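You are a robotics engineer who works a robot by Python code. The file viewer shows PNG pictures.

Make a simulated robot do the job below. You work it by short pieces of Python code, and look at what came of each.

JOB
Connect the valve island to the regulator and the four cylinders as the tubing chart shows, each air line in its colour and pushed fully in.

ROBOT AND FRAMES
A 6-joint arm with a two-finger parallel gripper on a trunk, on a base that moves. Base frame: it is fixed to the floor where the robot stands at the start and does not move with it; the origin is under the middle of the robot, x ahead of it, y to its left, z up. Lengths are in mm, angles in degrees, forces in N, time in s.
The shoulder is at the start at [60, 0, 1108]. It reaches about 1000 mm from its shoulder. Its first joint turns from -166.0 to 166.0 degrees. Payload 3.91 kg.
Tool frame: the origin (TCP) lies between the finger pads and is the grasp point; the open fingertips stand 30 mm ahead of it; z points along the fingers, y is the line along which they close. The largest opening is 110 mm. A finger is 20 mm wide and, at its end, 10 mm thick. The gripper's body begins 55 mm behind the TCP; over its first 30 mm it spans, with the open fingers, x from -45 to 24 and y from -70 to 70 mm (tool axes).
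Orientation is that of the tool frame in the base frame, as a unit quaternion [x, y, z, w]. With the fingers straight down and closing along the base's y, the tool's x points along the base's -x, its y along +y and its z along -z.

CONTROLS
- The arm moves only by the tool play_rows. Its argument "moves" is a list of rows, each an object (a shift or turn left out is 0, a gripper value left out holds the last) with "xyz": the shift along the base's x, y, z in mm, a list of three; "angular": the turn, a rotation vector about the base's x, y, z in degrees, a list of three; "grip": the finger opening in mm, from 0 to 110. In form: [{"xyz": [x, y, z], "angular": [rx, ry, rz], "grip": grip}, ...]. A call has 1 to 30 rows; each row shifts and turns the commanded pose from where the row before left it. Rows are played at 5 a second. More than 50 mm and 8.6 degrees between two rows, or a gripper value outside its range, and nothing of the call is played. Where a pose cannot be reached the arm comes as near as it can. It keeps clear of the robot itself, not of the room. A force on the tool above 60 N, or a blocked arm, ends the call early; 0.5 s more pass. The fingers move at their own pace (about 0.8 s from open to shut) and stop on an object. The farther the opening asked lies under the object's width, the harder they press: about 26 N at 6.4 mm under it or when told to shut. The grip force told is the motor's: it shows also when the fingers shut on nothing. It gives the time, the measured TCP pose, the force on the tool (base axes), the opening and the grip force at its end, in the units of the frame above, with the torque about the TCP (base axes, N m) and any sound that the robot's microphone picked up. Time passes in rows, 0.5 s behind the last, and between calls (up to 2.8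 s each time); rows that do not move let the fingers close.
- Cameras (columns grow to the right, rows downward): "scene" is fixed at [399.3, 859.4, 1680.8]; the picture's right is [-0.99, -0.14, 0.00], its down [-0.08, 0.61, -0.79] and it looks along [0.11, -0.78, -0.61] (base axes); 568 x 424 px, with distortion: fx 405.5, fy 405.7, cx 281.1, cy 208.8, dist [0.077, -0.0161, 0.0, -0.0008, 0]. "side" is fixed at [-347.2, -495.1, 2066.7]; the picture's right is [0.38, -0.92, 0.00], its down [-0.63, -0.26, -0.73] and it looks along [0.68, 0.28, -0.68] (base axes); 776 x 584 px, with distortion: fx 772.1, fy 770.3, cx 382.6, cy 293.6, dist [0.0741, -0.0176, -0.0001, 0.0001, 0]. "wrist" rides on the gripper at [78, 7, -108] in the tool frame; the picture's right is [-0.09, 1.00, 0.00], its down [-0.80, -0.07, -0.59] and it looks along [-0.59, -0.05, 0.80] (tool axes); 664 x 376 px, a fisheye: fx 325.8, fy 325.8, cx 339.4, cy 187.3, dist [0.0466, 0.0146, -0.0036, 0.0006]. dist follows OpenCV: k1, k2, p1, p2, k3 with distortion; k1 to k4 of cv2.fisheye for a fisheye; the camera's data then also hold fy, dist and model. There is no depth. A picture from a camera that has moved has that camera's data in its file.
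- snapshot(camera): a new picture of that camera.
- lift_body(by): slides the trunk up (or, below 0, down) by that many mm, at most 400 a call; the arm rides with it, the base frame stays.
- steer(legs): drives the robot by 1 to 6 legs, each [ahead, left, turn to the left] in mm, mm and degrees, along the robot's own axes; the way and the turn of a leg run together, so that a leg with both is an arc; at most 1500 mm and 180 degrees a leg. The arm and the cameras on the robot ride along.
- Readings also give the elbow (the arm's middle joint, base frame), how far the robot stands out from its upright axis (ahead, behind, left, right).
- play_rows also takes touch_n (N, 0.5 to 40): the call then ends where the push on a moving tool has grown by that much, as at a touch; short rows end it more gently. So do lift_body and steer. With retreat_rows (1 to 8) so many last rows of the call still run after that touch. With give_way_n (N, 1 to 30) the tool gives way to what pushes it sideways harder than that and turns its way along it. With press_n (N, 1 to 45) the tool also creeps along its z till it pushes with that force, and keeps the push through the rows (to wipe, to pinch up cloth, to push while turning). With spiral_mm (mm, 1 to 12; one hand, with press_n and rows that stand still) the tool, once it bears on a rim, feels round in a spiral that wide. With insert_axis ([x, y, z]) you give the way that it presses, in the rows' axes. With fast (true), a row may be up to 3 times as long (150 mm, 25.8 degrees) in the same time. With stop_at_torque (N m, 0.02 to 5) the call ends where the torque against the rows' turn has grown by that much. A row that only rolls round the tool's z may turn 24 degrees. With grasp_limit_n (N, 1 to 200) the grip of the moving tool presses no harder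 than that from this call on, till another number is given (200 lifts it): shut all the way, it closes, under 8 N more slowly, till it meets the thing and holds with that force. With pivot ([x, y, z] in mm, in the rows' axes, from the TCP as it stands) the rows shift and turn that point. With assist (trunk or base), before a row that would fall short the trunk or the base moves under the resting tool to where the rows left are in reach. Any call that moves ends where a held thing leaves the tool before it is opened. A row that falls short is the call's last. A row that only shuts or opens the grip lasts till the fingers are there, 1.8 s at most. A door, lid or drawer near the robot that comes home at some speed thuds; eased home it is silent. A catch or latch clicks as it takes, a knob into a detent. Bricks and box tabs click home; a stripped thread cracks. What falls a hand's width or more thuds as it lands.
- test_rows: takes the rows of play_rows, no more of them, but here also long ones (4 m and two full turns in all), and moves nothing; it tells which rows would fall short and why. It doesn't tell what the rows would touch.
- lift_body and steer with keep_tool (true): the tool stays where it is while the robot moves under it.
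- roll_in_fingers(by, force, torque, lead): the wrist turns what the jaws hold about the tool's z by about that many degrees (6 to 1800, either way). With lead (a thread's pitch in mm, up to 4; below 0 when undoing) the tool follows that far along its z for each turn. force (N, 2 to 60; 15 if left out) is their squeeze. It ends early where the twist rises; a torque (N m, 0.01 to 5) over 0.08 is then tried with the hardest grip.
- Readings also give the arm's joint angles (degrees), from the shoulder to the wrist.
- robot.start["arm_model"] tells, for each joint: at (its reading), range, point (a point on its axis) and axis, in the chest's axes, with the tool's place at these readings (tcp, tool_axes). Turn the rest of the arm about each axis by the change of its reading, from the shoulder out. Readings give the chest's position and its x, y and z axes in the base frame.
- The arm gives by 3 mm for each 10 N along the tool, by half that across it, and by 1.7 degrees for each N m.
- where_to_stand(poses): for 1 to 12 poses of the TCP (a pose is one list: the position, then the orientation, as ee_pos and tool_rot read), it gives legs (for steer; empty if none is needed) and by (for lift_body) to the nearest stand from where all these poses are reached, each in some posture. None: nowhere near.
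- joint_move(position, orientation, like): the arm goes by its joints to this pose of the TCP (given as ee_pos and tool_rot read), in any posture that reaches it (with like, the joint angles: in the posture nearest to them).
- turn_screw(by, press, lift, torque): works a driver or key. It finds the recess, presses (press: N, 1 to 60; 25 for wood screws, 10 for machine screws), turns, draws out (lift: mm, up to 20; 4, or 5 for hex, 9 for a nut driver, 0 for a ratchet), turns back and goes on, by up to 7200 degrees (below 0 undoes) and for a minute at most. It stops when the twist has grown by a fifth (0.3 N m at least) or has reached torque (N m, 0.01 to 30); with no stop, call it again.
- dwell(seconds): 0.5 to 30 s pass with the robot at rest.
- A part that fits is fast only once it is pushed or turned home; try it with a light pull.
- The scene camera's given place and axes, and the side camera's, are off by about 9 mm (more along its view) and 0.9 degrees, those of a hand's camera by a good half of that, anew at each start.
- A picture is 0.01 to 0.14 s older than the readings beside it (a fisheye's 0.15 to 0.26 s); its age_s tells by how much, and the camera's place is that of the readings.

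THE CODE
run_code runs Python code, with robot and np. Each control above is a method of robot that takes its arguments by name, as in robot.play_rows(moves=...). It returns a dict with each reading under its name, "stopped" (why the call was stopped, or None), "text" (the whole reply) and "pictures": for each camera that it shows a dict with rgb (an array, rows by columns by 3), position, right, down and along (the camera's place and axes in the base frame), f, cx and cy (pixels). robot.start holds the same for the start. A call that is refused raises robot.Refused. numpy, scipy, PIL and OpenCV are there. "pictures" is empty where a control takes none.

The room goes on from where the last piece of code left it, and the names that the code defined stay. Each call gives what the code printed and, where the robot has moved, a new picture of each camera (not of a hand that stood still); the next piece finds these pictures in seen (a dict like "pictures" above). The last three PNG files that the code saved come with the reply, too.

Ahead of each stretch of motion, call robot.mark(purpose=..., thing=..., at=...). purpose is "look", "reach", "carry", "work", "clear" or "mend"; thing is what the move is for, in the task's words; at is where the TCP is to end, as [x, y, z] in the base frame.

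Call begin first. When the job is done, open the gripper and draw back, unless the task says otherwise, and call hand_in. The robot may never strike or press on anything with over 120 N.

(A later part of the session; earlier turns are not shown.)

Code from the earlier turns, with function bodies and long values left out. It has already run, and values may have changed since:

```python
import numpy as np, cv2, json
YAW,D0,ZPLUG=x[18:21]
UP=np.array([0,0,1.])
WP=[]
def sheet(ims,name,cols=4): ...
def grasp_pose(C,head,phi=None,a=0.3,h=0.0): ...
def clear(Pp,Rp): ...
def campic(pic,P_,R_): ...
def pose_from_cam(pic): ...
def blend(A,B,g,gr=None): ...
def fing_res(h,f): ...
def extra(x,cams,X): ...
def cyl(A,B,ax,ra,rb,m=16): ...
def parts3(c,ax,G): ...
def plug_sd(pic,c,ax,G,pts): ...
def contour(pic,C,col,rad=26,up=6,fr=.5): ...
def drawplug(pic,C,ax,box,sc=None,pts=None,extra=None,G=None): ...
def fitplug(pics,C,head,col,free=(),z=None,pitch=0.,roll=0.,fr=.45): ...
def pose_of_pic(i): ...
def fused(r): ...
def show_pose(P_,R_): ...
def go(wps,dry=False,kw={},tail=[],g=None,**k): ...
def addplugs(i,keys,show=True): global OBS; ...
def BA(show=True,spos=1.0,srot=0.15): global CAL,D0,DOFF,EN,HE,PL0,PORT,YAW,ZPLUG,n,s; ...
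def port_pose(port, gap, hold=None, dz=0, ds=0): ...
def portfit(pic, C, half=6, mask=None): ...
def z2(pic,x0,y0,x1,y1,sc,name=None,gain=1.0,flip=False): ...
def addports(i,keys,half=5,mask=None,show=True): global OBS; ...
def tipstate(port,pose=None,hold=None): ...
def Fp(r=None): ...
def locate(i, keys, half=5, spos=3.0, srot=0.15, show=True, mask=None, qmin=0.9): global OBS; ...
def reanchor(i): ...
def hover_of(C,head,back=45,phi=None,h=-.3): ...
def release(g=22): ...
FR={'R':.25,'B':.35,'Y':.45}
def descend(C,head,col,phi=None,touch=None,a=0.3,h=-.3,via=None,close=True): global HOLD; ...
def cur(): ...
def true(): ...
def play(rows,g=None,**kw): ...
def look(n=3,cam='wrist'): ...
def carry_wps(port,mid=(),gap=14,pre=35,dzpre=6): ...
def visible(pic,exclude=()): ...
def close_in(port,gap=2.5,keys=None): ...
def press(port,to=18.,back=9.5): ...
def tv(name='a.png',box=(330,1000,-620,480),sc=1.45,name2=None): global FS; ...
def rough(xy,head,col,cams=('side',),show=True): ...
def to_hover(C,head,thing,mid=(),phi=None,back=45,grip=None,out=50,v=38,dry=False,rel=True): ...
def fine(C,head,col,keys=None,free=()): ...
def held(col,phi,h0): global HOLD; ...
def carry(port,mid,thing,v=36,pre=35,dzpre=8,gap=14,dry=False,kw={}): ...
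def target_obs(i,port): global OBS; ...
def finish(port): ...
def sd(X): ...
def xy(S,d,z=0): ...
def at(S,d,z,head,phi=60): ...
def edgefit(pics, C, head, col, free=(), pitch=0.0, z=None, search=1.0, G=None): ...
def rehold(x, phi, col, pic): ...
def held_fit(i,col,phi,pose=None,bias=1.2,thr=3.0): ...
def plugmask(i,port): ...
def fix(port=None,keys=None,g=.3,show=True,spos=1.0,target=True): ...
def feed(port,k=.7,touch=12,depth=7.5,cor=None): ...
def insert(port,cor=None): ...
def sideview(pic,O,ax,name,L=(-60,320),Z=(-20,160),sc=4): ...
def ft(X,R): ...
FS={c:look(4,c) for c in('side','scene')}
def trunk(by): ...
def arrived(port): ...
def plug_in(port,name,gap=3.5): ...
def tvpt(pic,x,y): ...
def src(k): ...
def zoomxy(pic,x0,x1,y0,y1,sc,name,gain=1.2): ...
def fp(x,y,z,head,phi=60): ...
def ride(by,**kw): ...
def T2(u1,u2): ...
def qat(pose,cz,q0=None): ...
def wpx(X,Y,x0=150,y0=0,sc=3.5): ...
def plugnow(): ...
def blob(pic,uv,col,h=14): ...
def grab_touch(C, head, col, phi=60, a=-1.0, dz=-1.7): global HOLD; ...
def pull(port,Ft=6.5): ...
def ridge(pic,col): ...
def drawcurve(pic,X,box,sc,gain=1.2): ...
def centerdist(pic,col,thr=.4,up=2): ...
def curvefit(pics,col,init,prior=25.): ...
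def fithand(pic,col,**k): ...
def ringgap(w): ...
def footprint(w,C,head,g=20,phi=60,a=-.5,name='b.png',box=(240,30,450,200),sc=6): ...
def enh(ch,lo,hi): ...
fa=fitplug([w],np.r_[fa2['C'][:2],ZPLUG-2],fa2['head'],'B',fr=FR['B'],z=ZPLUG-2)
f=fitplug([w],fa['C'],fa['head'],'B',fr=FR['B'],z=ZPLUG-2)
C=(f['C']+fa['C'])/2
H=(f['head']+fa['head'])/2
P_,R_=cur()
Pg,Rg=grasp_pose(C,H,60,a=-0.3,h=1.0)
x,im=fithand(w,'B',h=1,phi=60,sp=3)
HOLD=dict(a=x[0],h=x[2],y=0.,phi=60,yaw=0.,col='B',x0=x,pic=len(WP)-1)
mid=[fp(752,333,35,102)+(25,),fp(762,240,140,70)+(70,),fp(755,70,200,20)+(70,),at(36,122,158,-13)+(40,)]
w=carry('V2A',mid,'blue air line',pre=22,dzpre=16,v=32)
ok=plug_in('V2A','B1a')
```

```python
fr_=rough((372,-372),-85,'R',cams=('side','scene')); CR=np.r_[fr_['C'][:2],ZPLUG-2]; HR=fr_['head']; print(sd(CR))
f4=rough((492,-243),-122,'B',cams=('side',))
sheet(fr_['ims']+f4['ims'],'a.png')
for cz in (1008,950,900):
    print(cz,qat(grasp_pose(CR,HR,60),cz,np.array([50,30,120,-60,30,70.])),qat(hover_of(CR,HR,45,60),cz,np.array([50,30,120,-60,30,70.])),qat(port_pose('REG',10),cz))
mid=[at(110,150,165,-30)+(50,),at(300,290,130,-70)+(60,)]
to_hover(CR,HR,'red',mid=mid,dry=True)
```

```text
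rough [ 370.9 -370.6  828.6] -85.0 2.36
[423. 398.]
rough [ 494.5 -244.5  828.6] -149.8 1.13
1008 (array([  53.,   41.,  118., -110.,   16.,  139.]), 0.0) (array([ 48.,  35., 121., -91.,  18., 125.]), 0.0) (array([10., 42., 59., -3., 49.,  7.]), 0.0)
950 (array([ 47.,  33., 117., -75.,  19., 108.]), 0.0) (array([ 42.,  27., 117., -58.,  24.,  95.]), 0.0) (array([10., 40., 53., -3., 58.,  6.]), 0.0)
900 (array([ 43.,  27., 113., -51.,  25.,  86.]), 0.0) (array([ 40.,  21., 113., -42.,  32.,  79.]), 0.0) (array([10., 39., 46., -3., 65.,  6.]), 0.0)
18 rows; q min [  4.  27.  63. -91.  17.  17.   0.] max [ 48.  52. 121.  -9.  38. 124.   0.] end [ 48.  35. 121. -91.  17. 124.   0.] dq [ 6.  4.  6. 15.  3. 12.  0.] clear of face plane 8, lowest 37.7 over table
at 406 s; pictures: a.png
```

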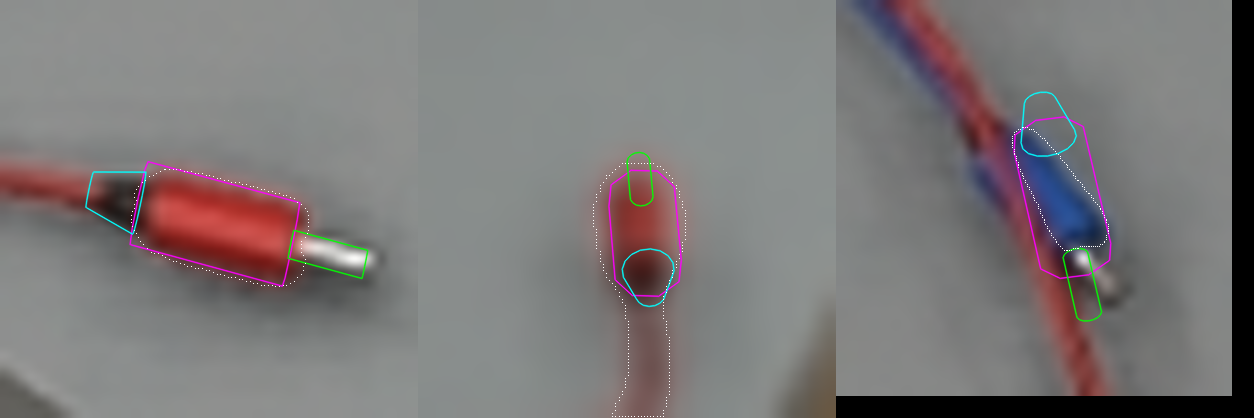

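```python
mid=[at(90,150,175,-35)+(50,),at(290,285,135,-76)+(60,)]
w=to_hover(CR,HR,'red air line, other end',mid=mid,v=36)
f=fitplug([w],CR,HR,'R',fr=FR['R'],z=ZPLUG-2); print(f['C'].round(1),round(f['head'],1),f['rms'])
sheet(f['ims']+[z2(w,220,40,470,250,3,None,1.2)],'a.png')
```

```text
19 rows; q min [  3.  27.  63. -91.  17.  17.   0.] max [ 48.  52. 121.  -9.  38. 124.   0.] end [ 48.  35. 121. -91.  17. 124.   0.] dq [ 6.  4.  6. 15.  4. 11.  0.] clear of face plane 8, lowest 37.7 over table
released 21.4 [-0.2 -0.1  0. ]
t 411.7 pos [367.7, -335.6, 891.4] head -84.9 phi 59.9 roll -0.1 F [-0.8, -0.2, -0.3] T [-0.03, -0.02, 0.01] g 21.4 0.1 q [ 47.4  34.8 120.4 -89.6  17.9 123.2] chest [50.5, 37.9, 1008.6] STOP None
    ["joints allow a turn about the tool's z of: [50.0, -290.0]"]
   read-cmd (n,s,z) [0.6 2.  0.1] [-0.1   0.1   0.07]
pic 104
[ 371.6 -368.8  826.6] -85.1 0.4562694292326861
at 412 s; pictures: scene, wrist, side, a.png
```

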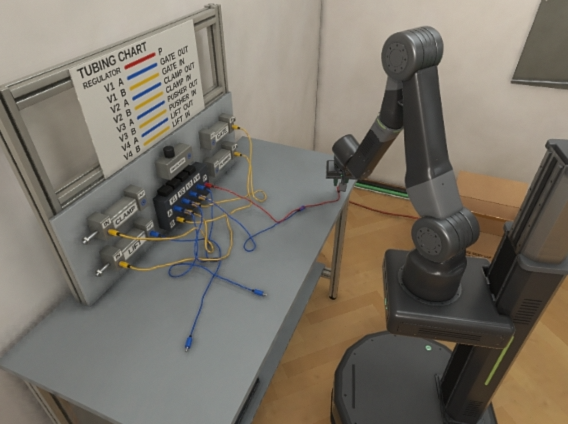

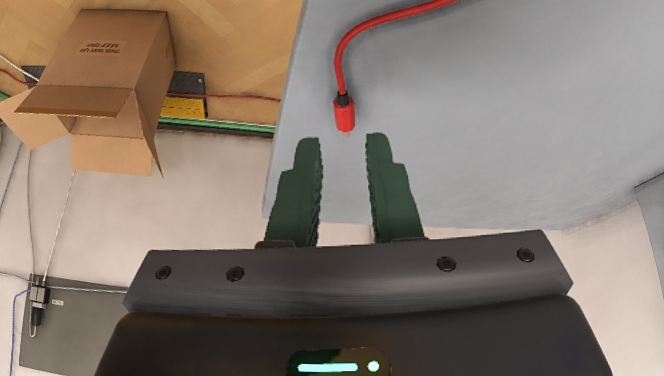

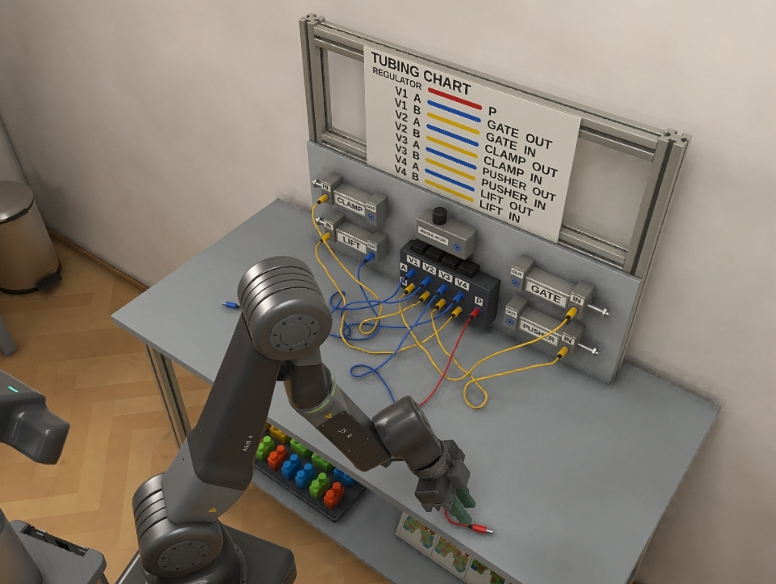

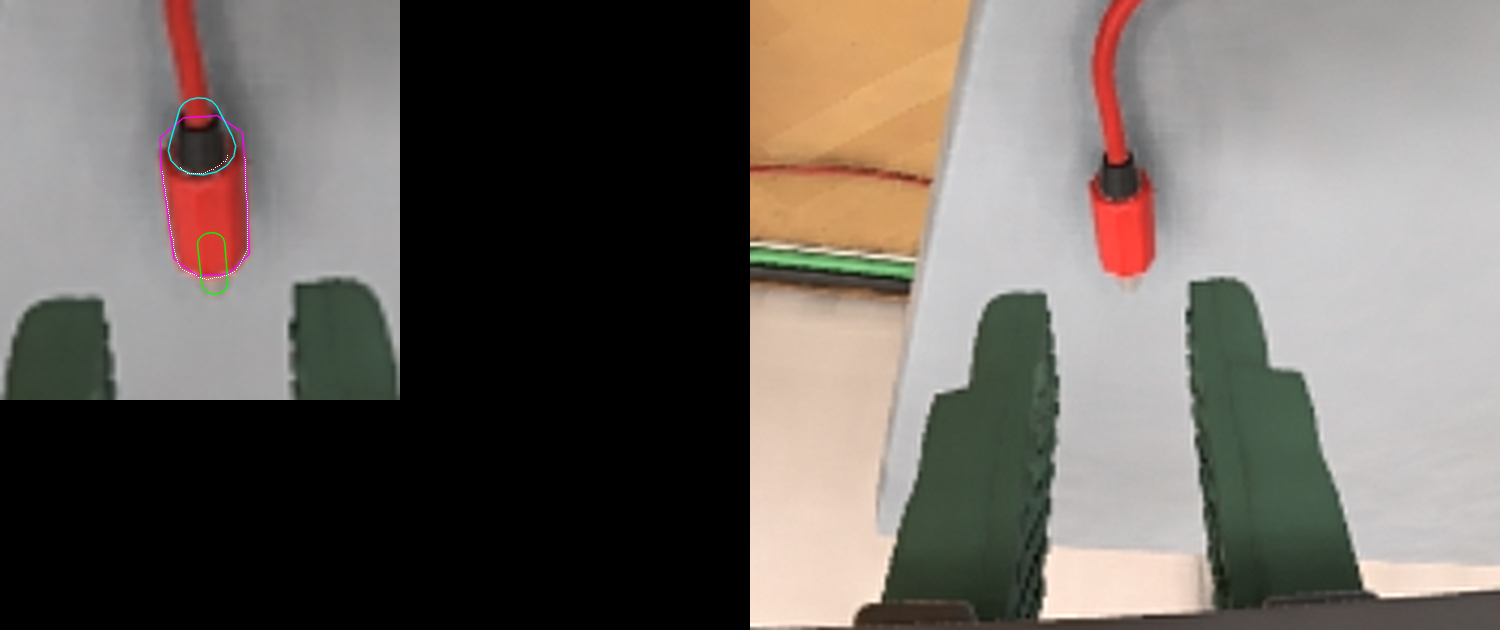

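```python
r=grab_touch(f['C'],f['head'],'R',a=-0.8); print(HOLD)
```

```text
t 413.1 pos [369.2, -353.8, 852.1] head -84.9 phi 59.9 roll -0.1 F [0.6, 0.1, -0.4] T [0.02, 0.03, 0.04] g 21.4 0.1 q [  52.1   41.4  118.1 -108.3   16.8  138.2] chest [50.5, 37.8, 1008.6] STOP None
    ["joints allow a turn about the tool's z of: [30.0, -310.0]"]
   read-cmd (n,s,z) [-0.8  0.9 -1.5] [-0.1   0.1   0.16]
t 414.6 pos [370.0, -352.5, 851.4] head -85.4 phi 60.0 roll -0.1 F [0.6, -0.1, -0.2] T [0.01, 0.03, 0.01] g 21.4 0.0 q [  52.    41.5  118.3 -108.4   17.1  139. ] chest [50.4, 37.8, 1008.6] STOP stopped in row 5: the force on the tool changed by as much as was asked; the commanded pose now lies on the row's line, as far along as the tool got
    ["joints allow a turn about the tool's z of: [30.0, -310.0]", "stopped in row 5: the force on the tool changed by as much as was asked; the commanded pose now lies on the row's line, as far along as the tool got"]
   read-cmd (n,s,z) [-0.3 -0.6  0. ] [-0.01  0.05 -0.34]
touch at -3.2 [ 0.6 -0.1 -0.2] True
t 416.1 pos [369.9, -352.2, 851.1] head -85.4 phi 60.0 roll -0.1 F [0.5, 0.5, 1.4] T [-0.03, -0.01, -0.01] g 11.5 25.9 q [  52.    41.6  118.3 -108.4   17.1  139.1] chest [50.4, 37.9, 1008.7] STOP None
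    ['mean force: [0.12, 0.19, 0.64]', "joints allow a turn about the tool's z of: [30.0, -310.0]"]
   read-cmd (n,s,z) [-0.4 -0.8 -0.3] [-0.01  0.04 -0.27]
pic 105
in hand: a 5.59 y -0.12 h 1.01 yaw -0.2 pitch 3.9  rms 0.35 n 221
{'a': np.float64(5.587458380527477), 'h': np.float64(1.0085153057083982), 'y': 0.0, 'phi': 60, 'yaw': 0.0, 'col': 'R', 'x0': array([ 5.58745838, -0.12181806,  1.00851531, -0.1628846 ,  3.91801105]), 'pic': 105}
at 416 s; pictures: scene, wrist, side, a.png
```

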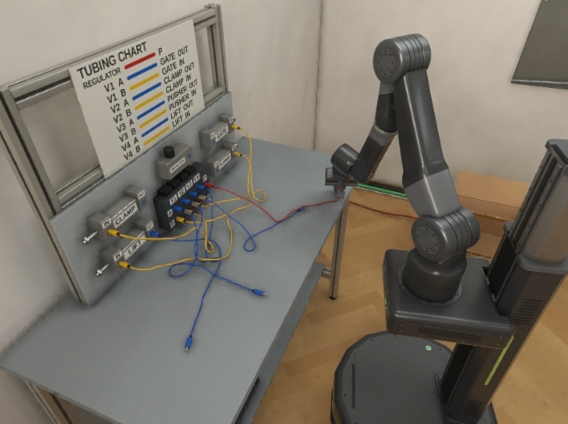

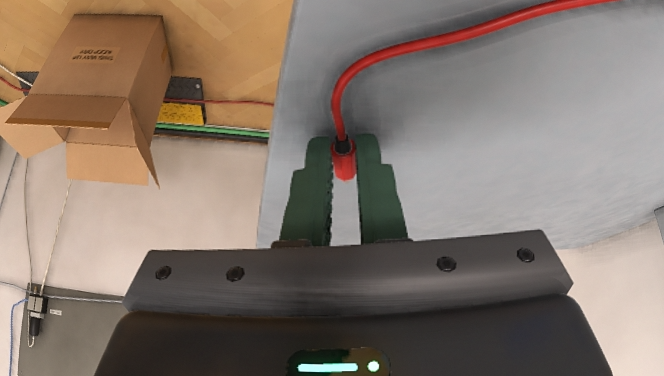

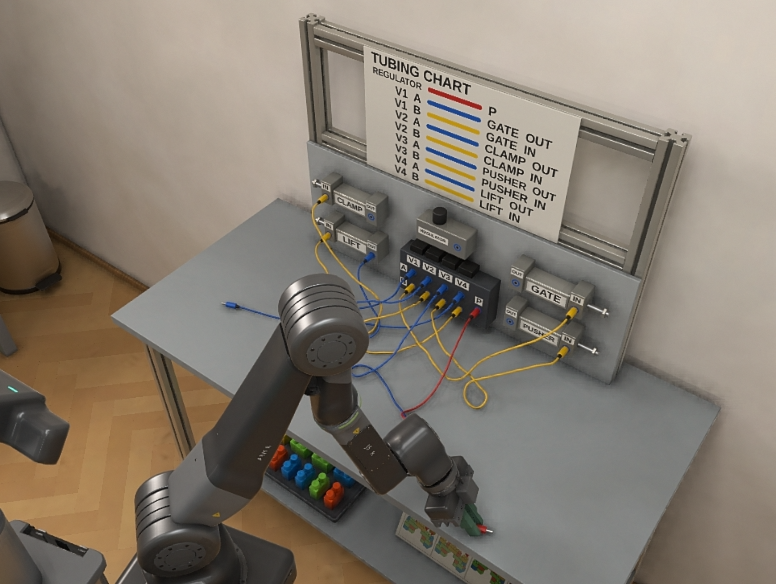

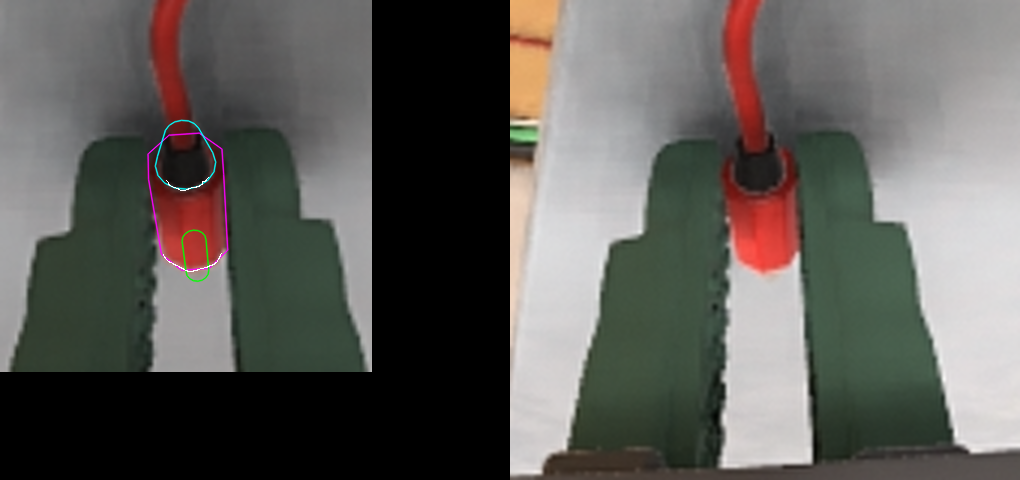

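```python
HOLD.update(a=4.6)
mid=[at(412,384,55,-84)+(30,),at(330,290,180,-72)+(70,),at(185,185,255,-38)+(60,),at(112,112,250,-16)+(30,)]
carry('REG',mid,'red air line',dry=True,pre=22,dzpre=12)
w=carry('REG',mid,'red air line',pre=22,dzpre=12,v=32)
```

```text
18 rows; q min [  10.   22.   60. -110.   17.    7.    0.] max [ 53.  42. 118.  -3.  49. 140.   0.] end [10. 41. 60. -3. 49.  7.  0.] dq [ 5.  5.  5. 21.  4. 18.  0.] clear of face plane 34, lowest -2.3 over table
20 rows; q min [  10.   22.   60. -110.   17.    7.    0.] max [ 53.  42. 118.  -3.  49. 140.   0.] end [10. 41. 60. -3. 49.  7.  0.] dq [ 5.  4.  5. 18.  4. 16.  0.] clear of face plane 34, lowest -2.3 over table
t 421.1 pos [781.7, -151.6, 1072.7] head -15.0 phi 60.1 roll 0.1 F [-0.3, -0.1, -0.2] T [0.01, -0.02, -0.02] g 11.5 25.9 q [10.  41.3 59.6 -3.3 49.1  6.6] chest [50.4, 38.9, 1008.4] STOP None
    ["joints allow a turn about the tool's z of: [160.0, -180.0]"]
   read-cmd (n,s,z) [ 0.9 -2.   1.1] [ 0.09  0.07 -0.07]
pic 106
in hand: a 6.00 y -0.09 h 0.93 yaw 0.2 pitch 3.5  rms 0.47 n 159
  CO ds -2.42 dz -1.32 q 0.97;  GO ds 0.59 dz -1.14 q 0.98;  PO ds 0.66 dz -1.99 q 0.95;  REG ds -0.20 dz -0.70 q 0.98;
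  e [1.2  0.   0.05] [-0.05 -0.08 -0.09] rms 0.45 pos [ 782.6 -152.5 1072.7] head -15.0 phi 60.0 roll 0.0
  tip in/right/up [-12.   -1.3   1.1]  commanded [-13.3  -0.7   0.5]
  ring residual ds 0.03 dz 0.17 q 0.98
at 421 s; pictures: scene, wrist, side, a.png
```

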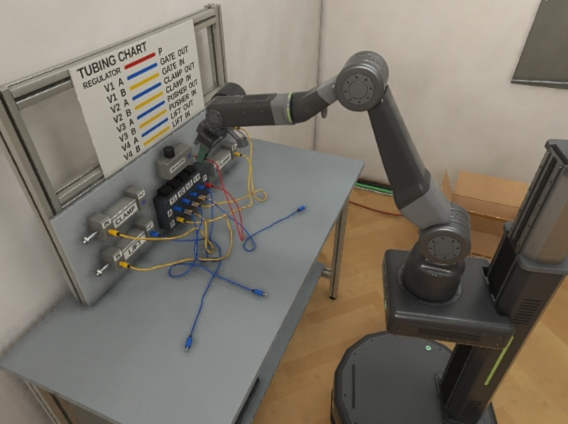

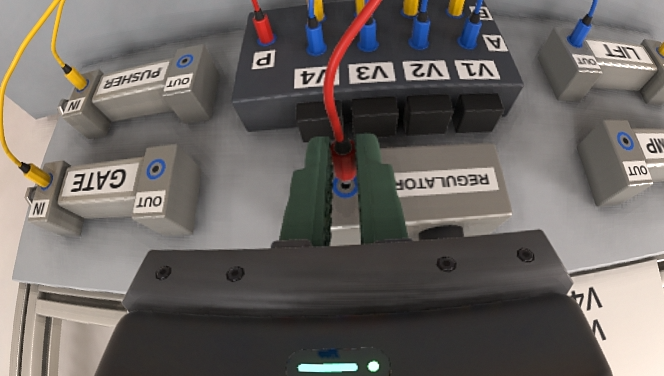

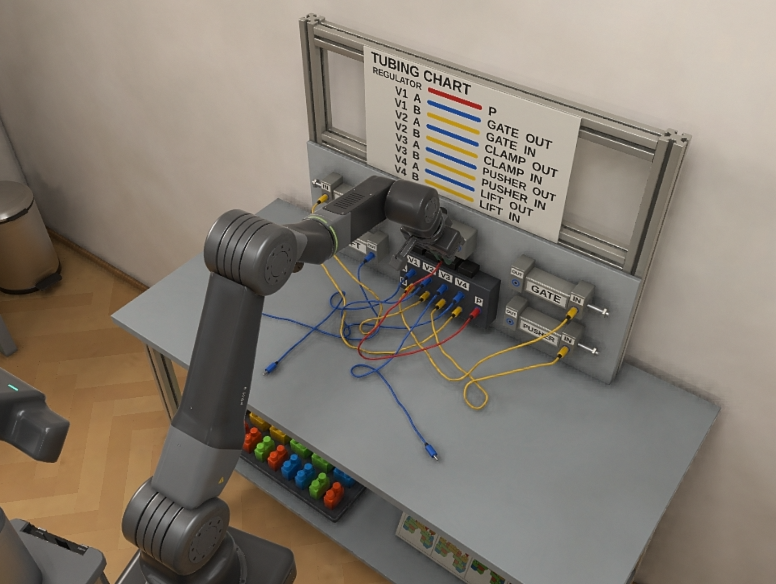

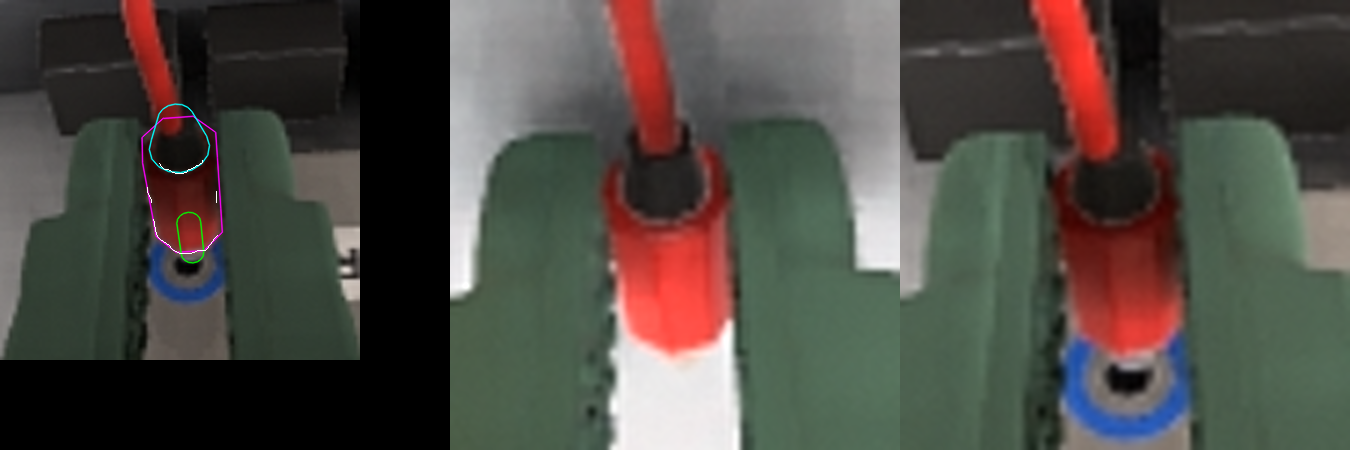

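```python
HOLD.update(a=5.3,h=1.5)
ok=plug_in('REG','Ra'); print(ok)
tv('b.png',box=(330,1000,-560,400),sc=1.5)
z2(FS['scene'],130,130,370,340,6,'c.png',1.2)
```

```text
t 422.2 pos [790.4, -157.0, 1069.7] head -15.0 phi 60.1 roll 0.1 F [0.1, 0.0, 0.5] T [0.01, 0.0, -0.03] g 11.5 26.6 q [10.1 42.5 57.8 -3.2 49.8  6.4] chest [50.5, 38.9, 1008.4] STOP None
    ["joints allow a turn about the tool's z of: [160.0, -180.0]"]
   read-cmd (n,s,z) [ 0.9  1.  -1.4] [ 0.09  0.07 -0.07]
pic 107
  CO ds 1.01 dz -1.54 q 0.97;  GO ds -0.39 dz -1.24 q 0.98;  PO ds -0.21 dz -0.78 q 0.95;  REG ds 0.48 dz -1.20 q 0.98;
  e [-0.84 -0.55  1.51] [-0.   -0.06 -0.06] rms 0.4 pos [ 789.6 -156.1 1071.6] head -15.0 phi 60.0 roll 0.1
  tip in/right/up [-3.6  0.4  0.5]  commanded [-3.3  0.2 -0.3]
  ring residual ds 0.12 dz 0.18 q 0.98
t 424.1 pos [796.4, -157.3, 1069.6] head -15.0 phi 60.6 roll 0.4 F [1.1, 0.3, -1.4] T [0.08, 0.07, 0.05] g 11.5 25.6 q [10.3 43.6 55.8 -2.6 51.2  5.9] chest [50.9, 39.0, 1008.4] STOP stopped in row 5: the force on the tool changed by as much as was asked; the commanded pose now lies on the row's line, as far along as the tool got
    ["joints allow a turn about the tool's z of: [160.0, -180.0]", "stopped in row 5: the force on the tool changed by as much as was asked; the commanded pose now lies on the row's line, as far along as the tool got"]
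   read-cmd (n,s,z) [-0.  -0.2 -0.9] [ 0.49  0.47 -0.08]
  fed: tip [ 3.  -0.3 -1.7] cmd [ 3.2 -0.1 -0.9] F [ 1.  -0.6 -1.4]
t 425.4 pos [805.0, -160.7, 1070.3] head -14.9 phi 60.5 roll 0.1 F [-10.2, 3.8, 0.1] T [0.1, 0.24, 0.04] g 11.5 26.2 q [10.3 45.3 52.9 -2.7 52.4  5.8] chest [49.4, 39.6, 1007.5] STOP None
    ["joints allow a turn about the tool's z of: [160.0, -170.0]", 'heard: snap']
   read-cmd (n,s,z) [-5.6  0.9 -0. ] [ 0.13  0.3  -0.01]
  pressed: tip [12.2  0.8 -1.2] cmd [18.  -0.1 -0.9] F [-10.8  -1.1   0.1] ['heard: snap']
t 426.4 pos [804.5, -160.6, 1069.8] head -14.9 phi 59.5 roll 0.1 F [6.4, -0.3, 0.8] T [0.02, -0.11, 0.09] g 11.5 26.1 q [10.3 44.4 54.6 -2.8 50.4  5.8] chest [52.3, 39.0, 1008.3] STOP None
    ['mean force: [5.9, 0.14, 0.23]', "joints allow a turn about the tool's z of: [160.0, -170.0]"]
   read-cmd (n,s,z) [ 1.7  1.  -0.5] [-0.13 -0.62  0.07]
pic 108
  tip in/right/up [13.5  0.1 -0.6]  commanded [10.1 -0.1 -0.9]
  pulled: F [ 5.7 -1.7  0.2] [] ring (13.3, 19.1, 5.8)
HOLDS
True
at 426 s; pictures: scene, wrist, side, a.png, b.png, c.png
```

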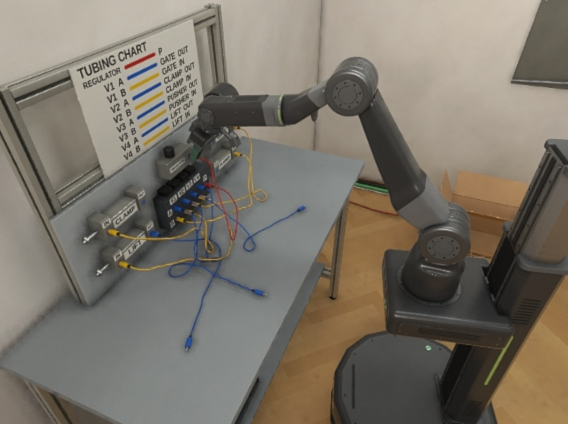

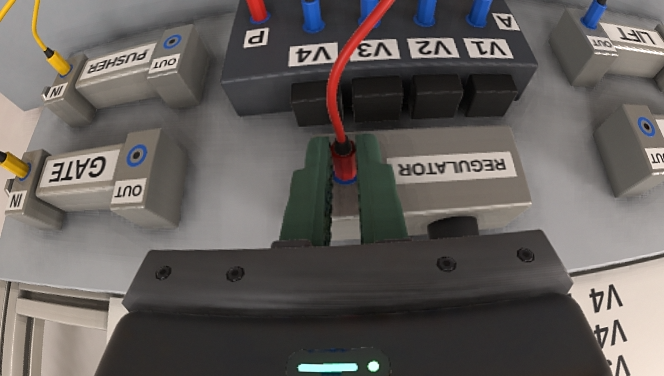

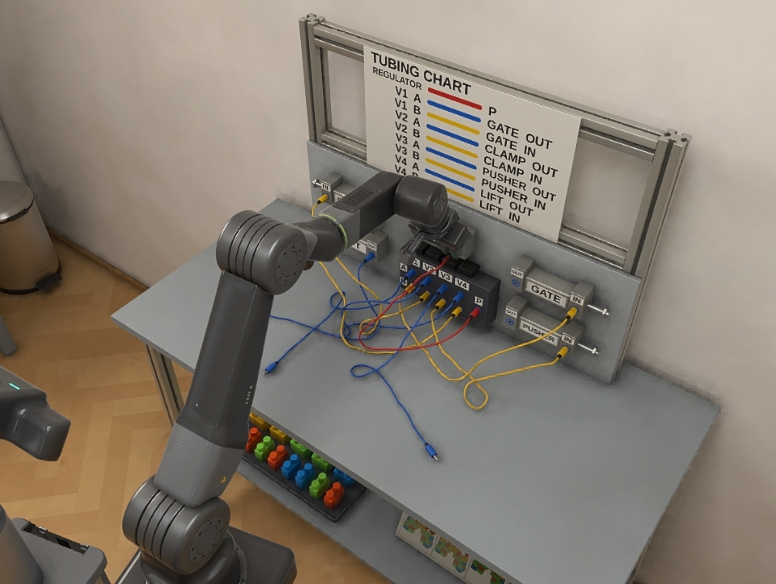

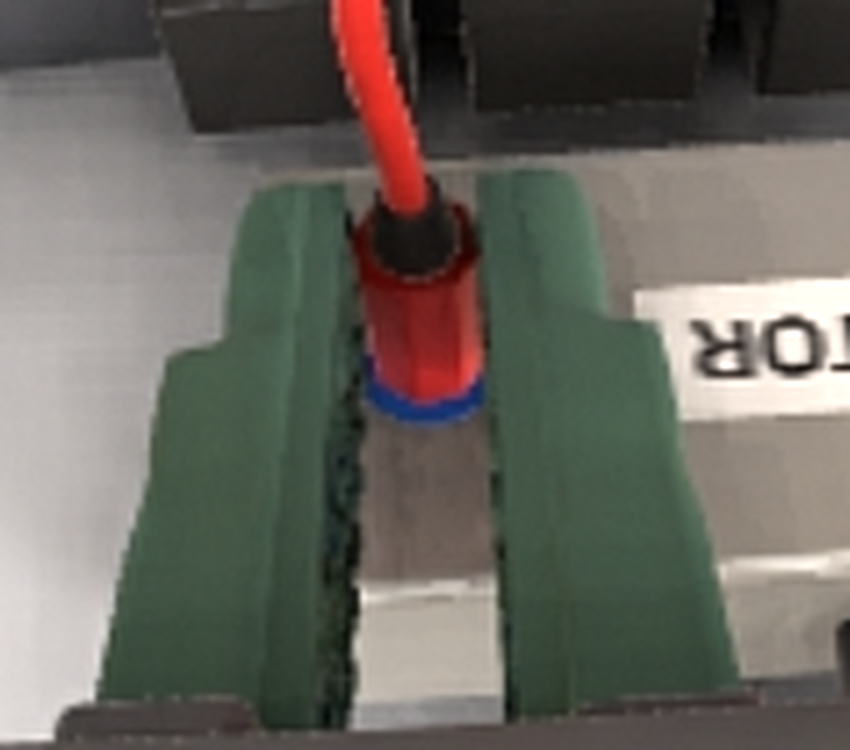

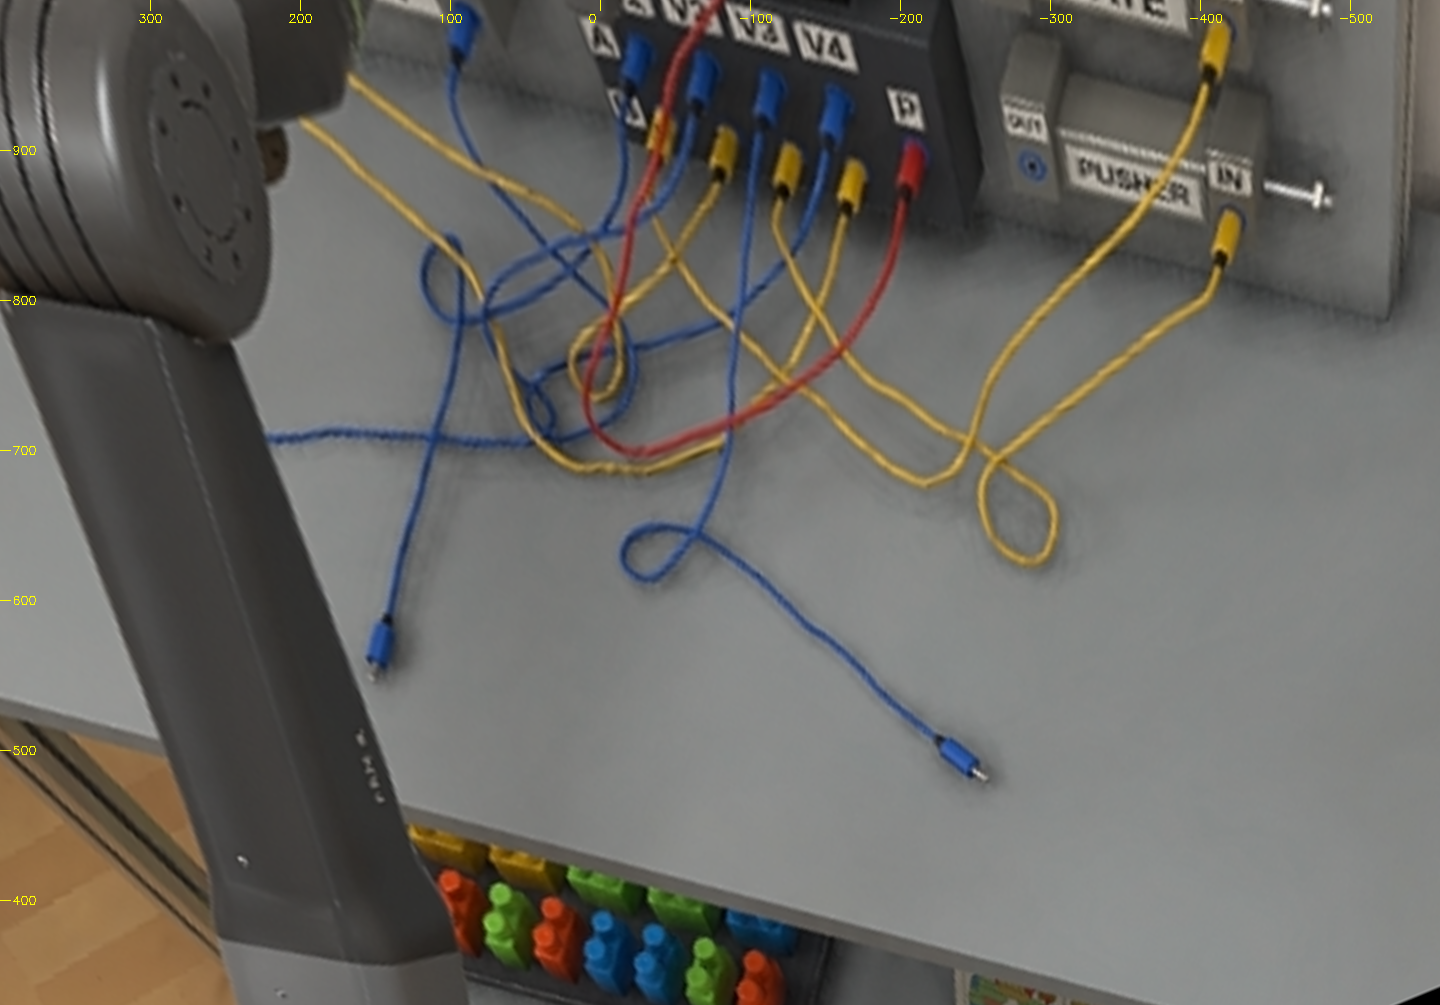

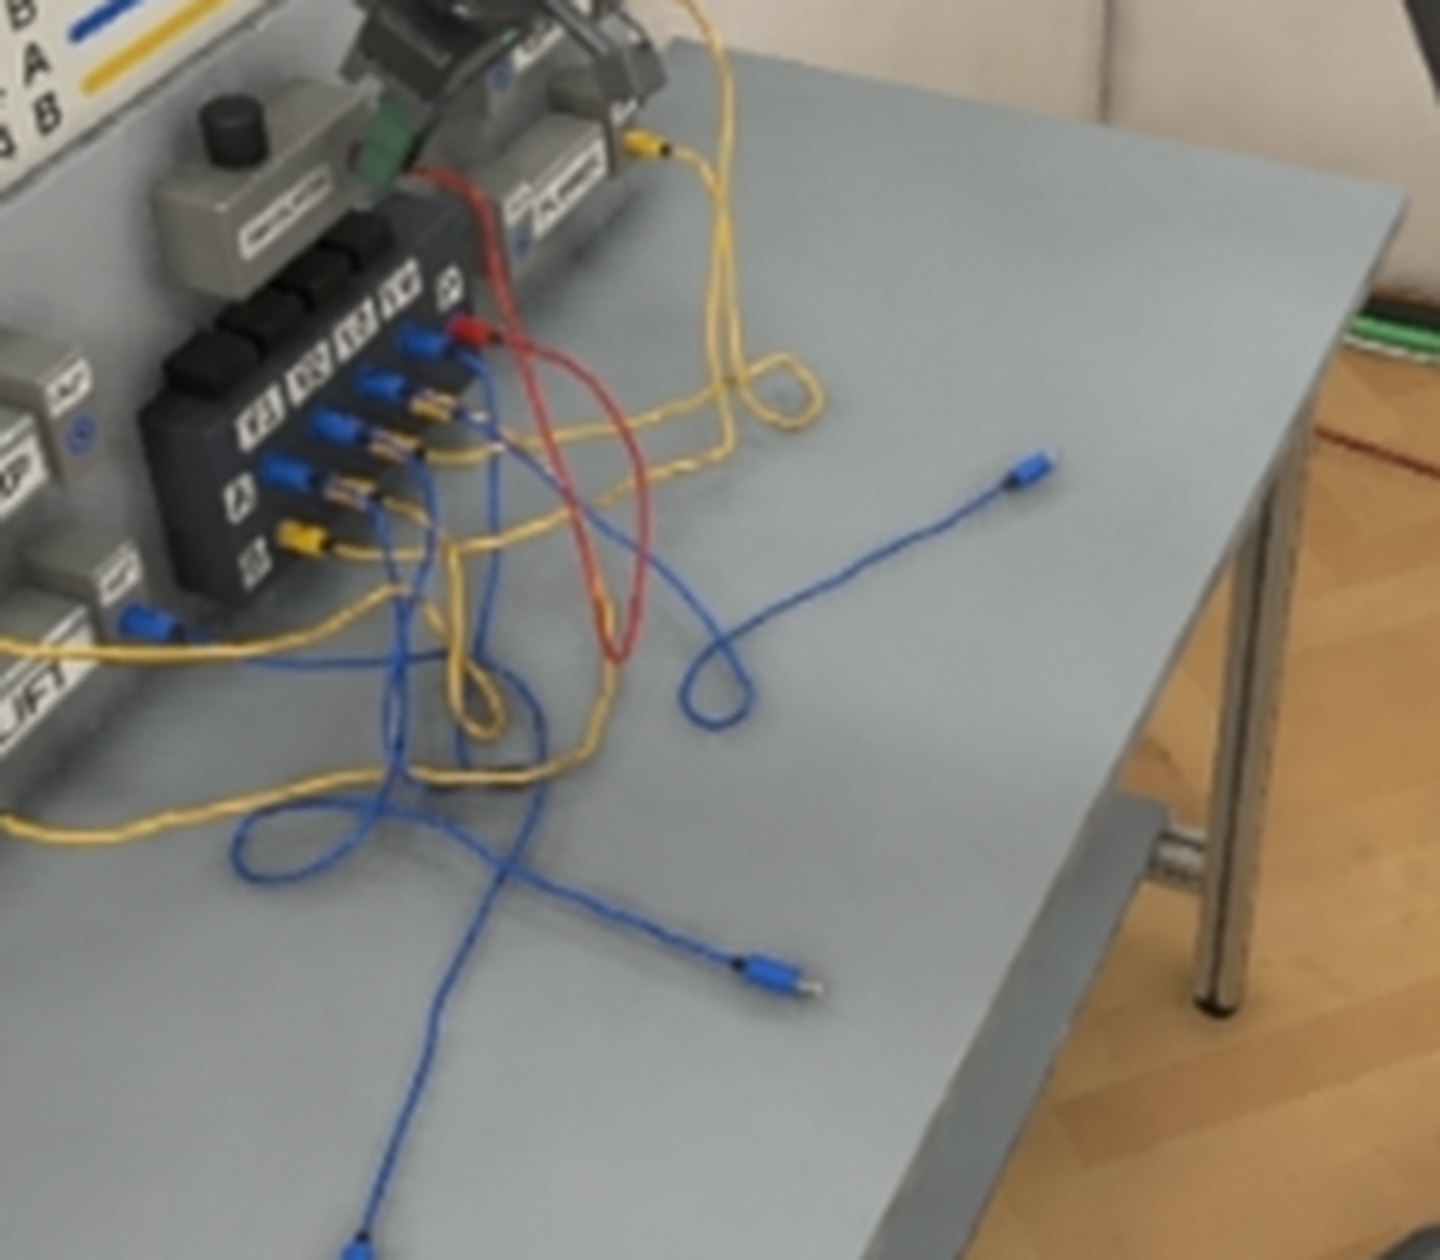

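```python
f4=rough((495,-240),-130,'B',cams=('side','scene')); C4=np.r_[f4['C'][:2],ZPLUG-2]; H4=f4['head']; print(sd(C4))
sheet(f4['ims'],'a.png')
init=[xy(108,40,218),xy(100,80,205),xy(75,120,165),xy(50,160,120),xy(35,195,80),xy(70,190,62),xy(120,150,62),xy(160,95,68),xy(170,40,74)]
Rc=curvefit([FS['side'],FS['scene']],'R',init); print([(sd(p).tolist(),round(p[2]-ZPLUG)) for p in Rc])
mid=[at(150,160,275,-45)+(50,),at(215,255,160,-110)+(50,)]
to_hover(C4,H4,'blue',mid=mid,dry=True)
print(qat(grasp_pose(C4,H4,60),1008,np.array([50,40,100,-60,50,150.])))
```

```text
rough [ 493.1 -239.4  828.6] -128.1 0.36
[265. 314.]
[([108.0, 41.0], 221), ([98.0, 78.0], 202), ([66.0, 118.0], 169), ([48.0, 183.0], 130), ([12.0, 204.0], 79), ([30.0, 195.0], 38), ([99.0, 156.0], 43), ([150.0, 113.0], 58), ([170.0, 61.0], 72)]
19 rows; q min [  7.  27.  55. -34.  51.   6.   0.] max [ 14.  45.  94.  -3.  67. 136.   0.] end [ 14.  45.  94. -32.  59. 136.   0.] dq [ 1.  4.  6.  5.  3. 10.  0.] clear of face plane 11, lowest 37.7 over table
(array([ 16.,  48.,  96., -35.,  53., 138.]), 0.0)
at 426 s; pictures: a.png
```

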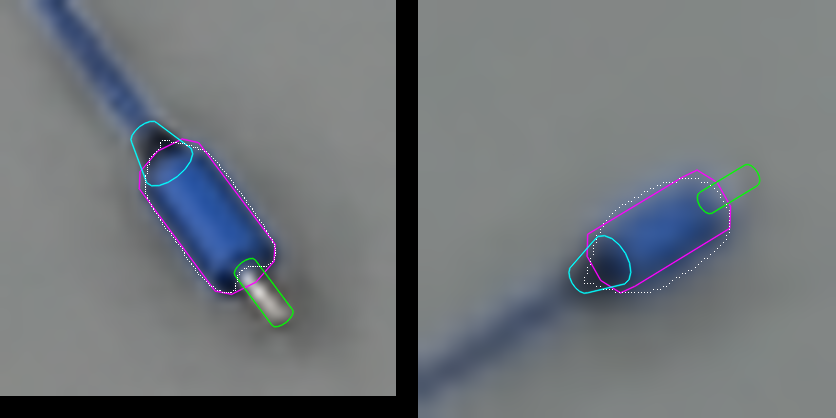

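```python
w=to_hover(C4,H4,'blue air line of V3 A, other end',mid=mid,v=38)
f=fitplug([w],C4,H4,'B',fr=FR['B'],z=ZPLUG-2); print(f['C'].round(1),round(f['head'],1),f['rms'])
sheet(f['ims']+[z2(w,220,40,470,250,3,None,1.2)],'a.png')
```

```text
19 rows; q min [  7.  27.  55. -34.  51.   6.   0.] max [ 14.  45.  94.  -3.  67. 136.   0.] end [ 14.  45.  94. -32.  59. 136.   0.] dq [ 1.  4.  6.  5.  3. 10.  0.] clear of face plane 11, lowest 37.7 over table
released 22.3 [ 0.3  0.1 -0.2]
t 432.4 pos [515.8, -210.1, 889.9] head -128.1 phi 59.6 roll -0.1 F [-0.5, 0.4, -0.1] T [0.0, -0.01, 0.02] g 22.3 0.0 q [ 13.5  45.2  93.5 -32.3  59.4 135.8] chest [51.7, 39.3, 1006.9] STOP None
    ["joints allow a turn about the tool's z of: [30.0, -300.0]"]
   read-cmd (n,s,z) [-0.3  0.1 -1.4] [-0.23  0.31 -0.  ]
pic 109
[ 491.6 -239.7  826.6] -129.3 0.4902333431153887
at 432 s; pictures: scene, wrist, side, a.png
```

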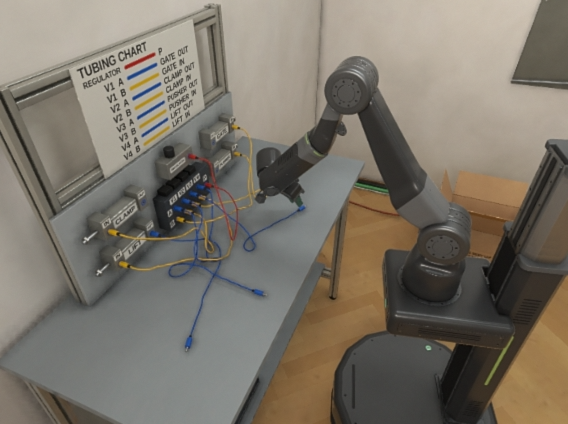

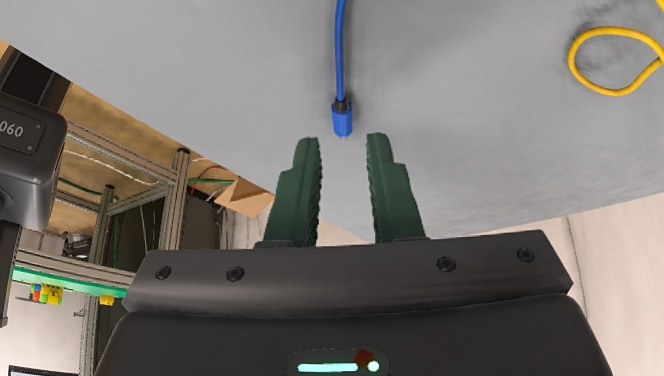

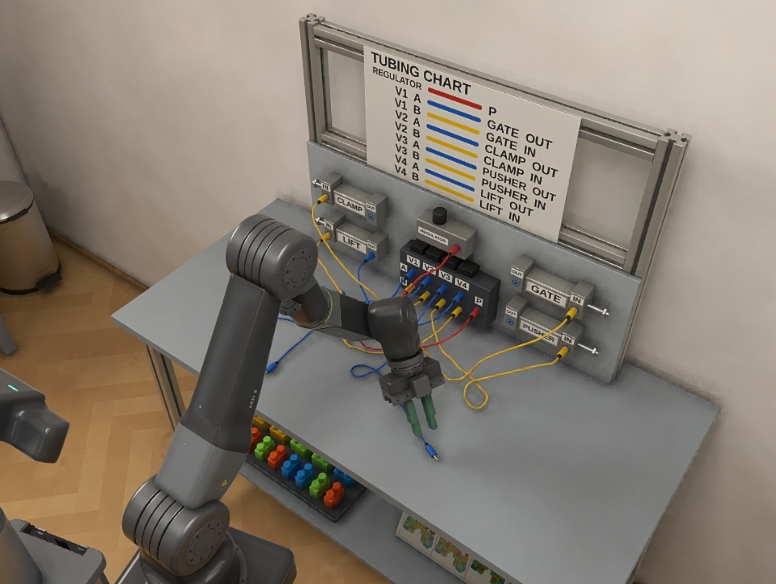

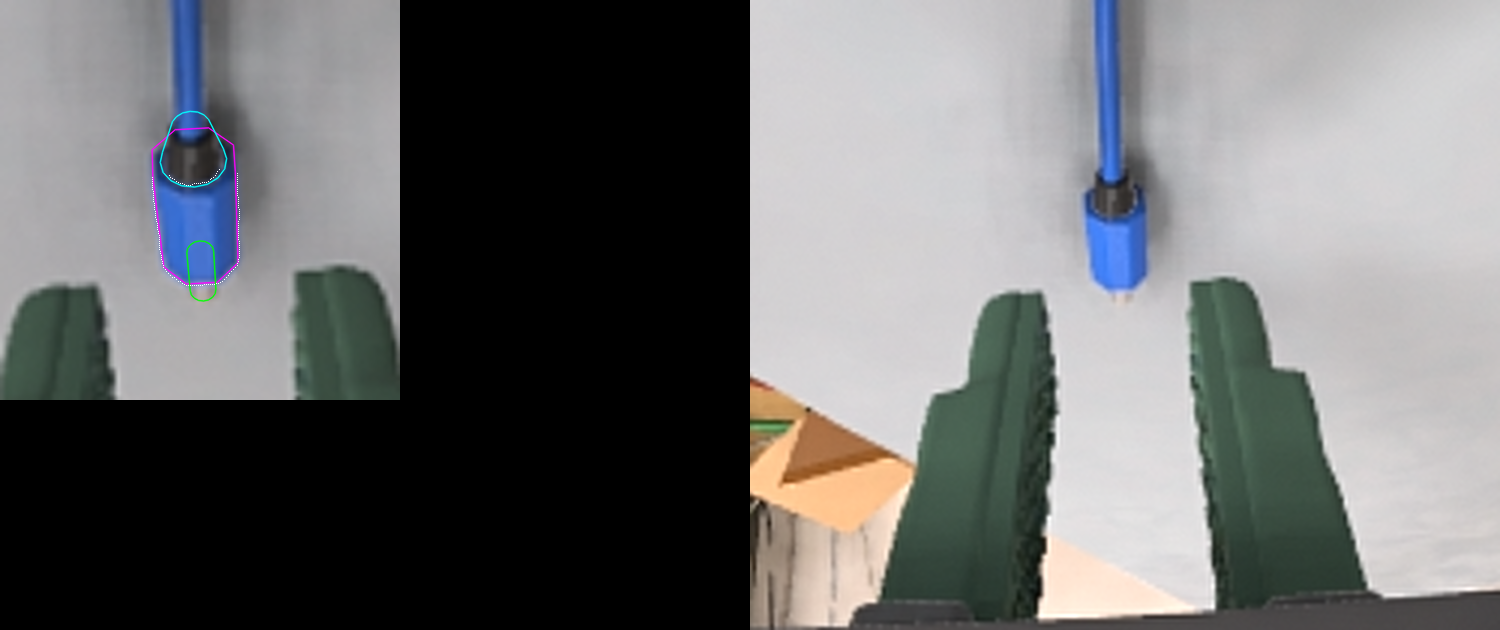

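```python
FS0=FS
r=grab_touch(f['C'],f['head'],'B',a=0.0); print(HOLD)
init=[xy(375,40,195),xy(372,75,180),xy(345,110,140),xy(305,130,90),xy(265,150,45),xy(235,160,10),xy(190,150,3)]
Y4c=curvefit([FS0['side'],FS0['scene']],'Y',init); print([(sd(p).tolist(),round(p[2]-ZPLUG)) for p in Y4c])
```

```text
t 433.7 pos [498.5, -228.9, 853.2] head -129.4 phi 59.8 roll -0.2 F [0.1, -0.9, 0.3] T [-0.01, 0.01, 0.01] g 22.3 0.1 q [ 16.4  48.4  95.9 -34.8  54.1 138.4] chest [51.7, 39.2, 1006.9] STOP None
    ["joints allow a turn about the tool's z of: [30.0, -310.0]"]
   read-cmd (n,s,z) [-2.3  1.5 -0.4] [-0.03  0.24 -0.06]
t 435.2 pos [499.1, -228.2, 851.1] head -129.4 phi 59.8 roll -0.2 F [-0.6, 0.2, 0.1] T [0.01, -0.01, 0.0] g 22.3 0.0 q [ 16.3  48.7  95.8 -34.9  53.9 138.6] chest [51.7, 39.2, 1006.9] STOP stopped in row 5: the force on the tool changed by as much as was asked; the commanded pose now lies on the row's line, as far along as the tool got
    ["joints allow a turn about the tool's z of: [30.0, -310.0]", "stopped in row 5: the force on the tool changed by as much as was asked; the commanded pose now lies on the row's line, as far along as the tool got"]
   read-cmd (n,s,z) [-1.6  0.5 -0.2] [-0.03  0.22 -0.06]
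touch at -3.4 [-0.6 -0.   0.1] True
t 436.1 pos [499.4, -229.2, 852.5] head -129.4 phi 59.8 roll -0.2 F [0.6, -0.7, 1.4] T [-0.03, -0.03, 0.01] g 11.7 26.4 q [ 16.3  48.7  95.6 -34.9  54.  138.5] chest [51.6, 39.2, 1007.0] STOP None
    ['mean force: [0.22, -0.14, 0.95]', "joints allow a turn about the tool's z of: [30.0, -310.0]"]
   read-cmd (n,s,z) [-0.7  1.3  1.3] [-0.02  0.18 -0.05]
pic 110
in hand: a -4.73 y -0.17 h 1.08 yaw 0.3 pitch 1.3  rms 0.64 n 149
{'a': np.float64(-4.730065599823251), 'h': np.float64(1.081227909839462), 'y': 0.0, 'phi': 60, 'yaw': 0.0, 'col': 'B', 'x0': array([-4.7300656 , -0.16835985,  1.08122791,  0.34970498,  1.2914522 ]), 'pic': 110}
[([370.0, 32.0], 196), ([356.0, 72.0], 173), ([321.0, 98.0], 126), ([313.0, 96.0], 59), ([263.0, 127.0], 33), ([235.0, 139.0], 9), ([189.0, 147.0], 7)]
at 436 s; pictures: scene, wrist, side, a.png
```

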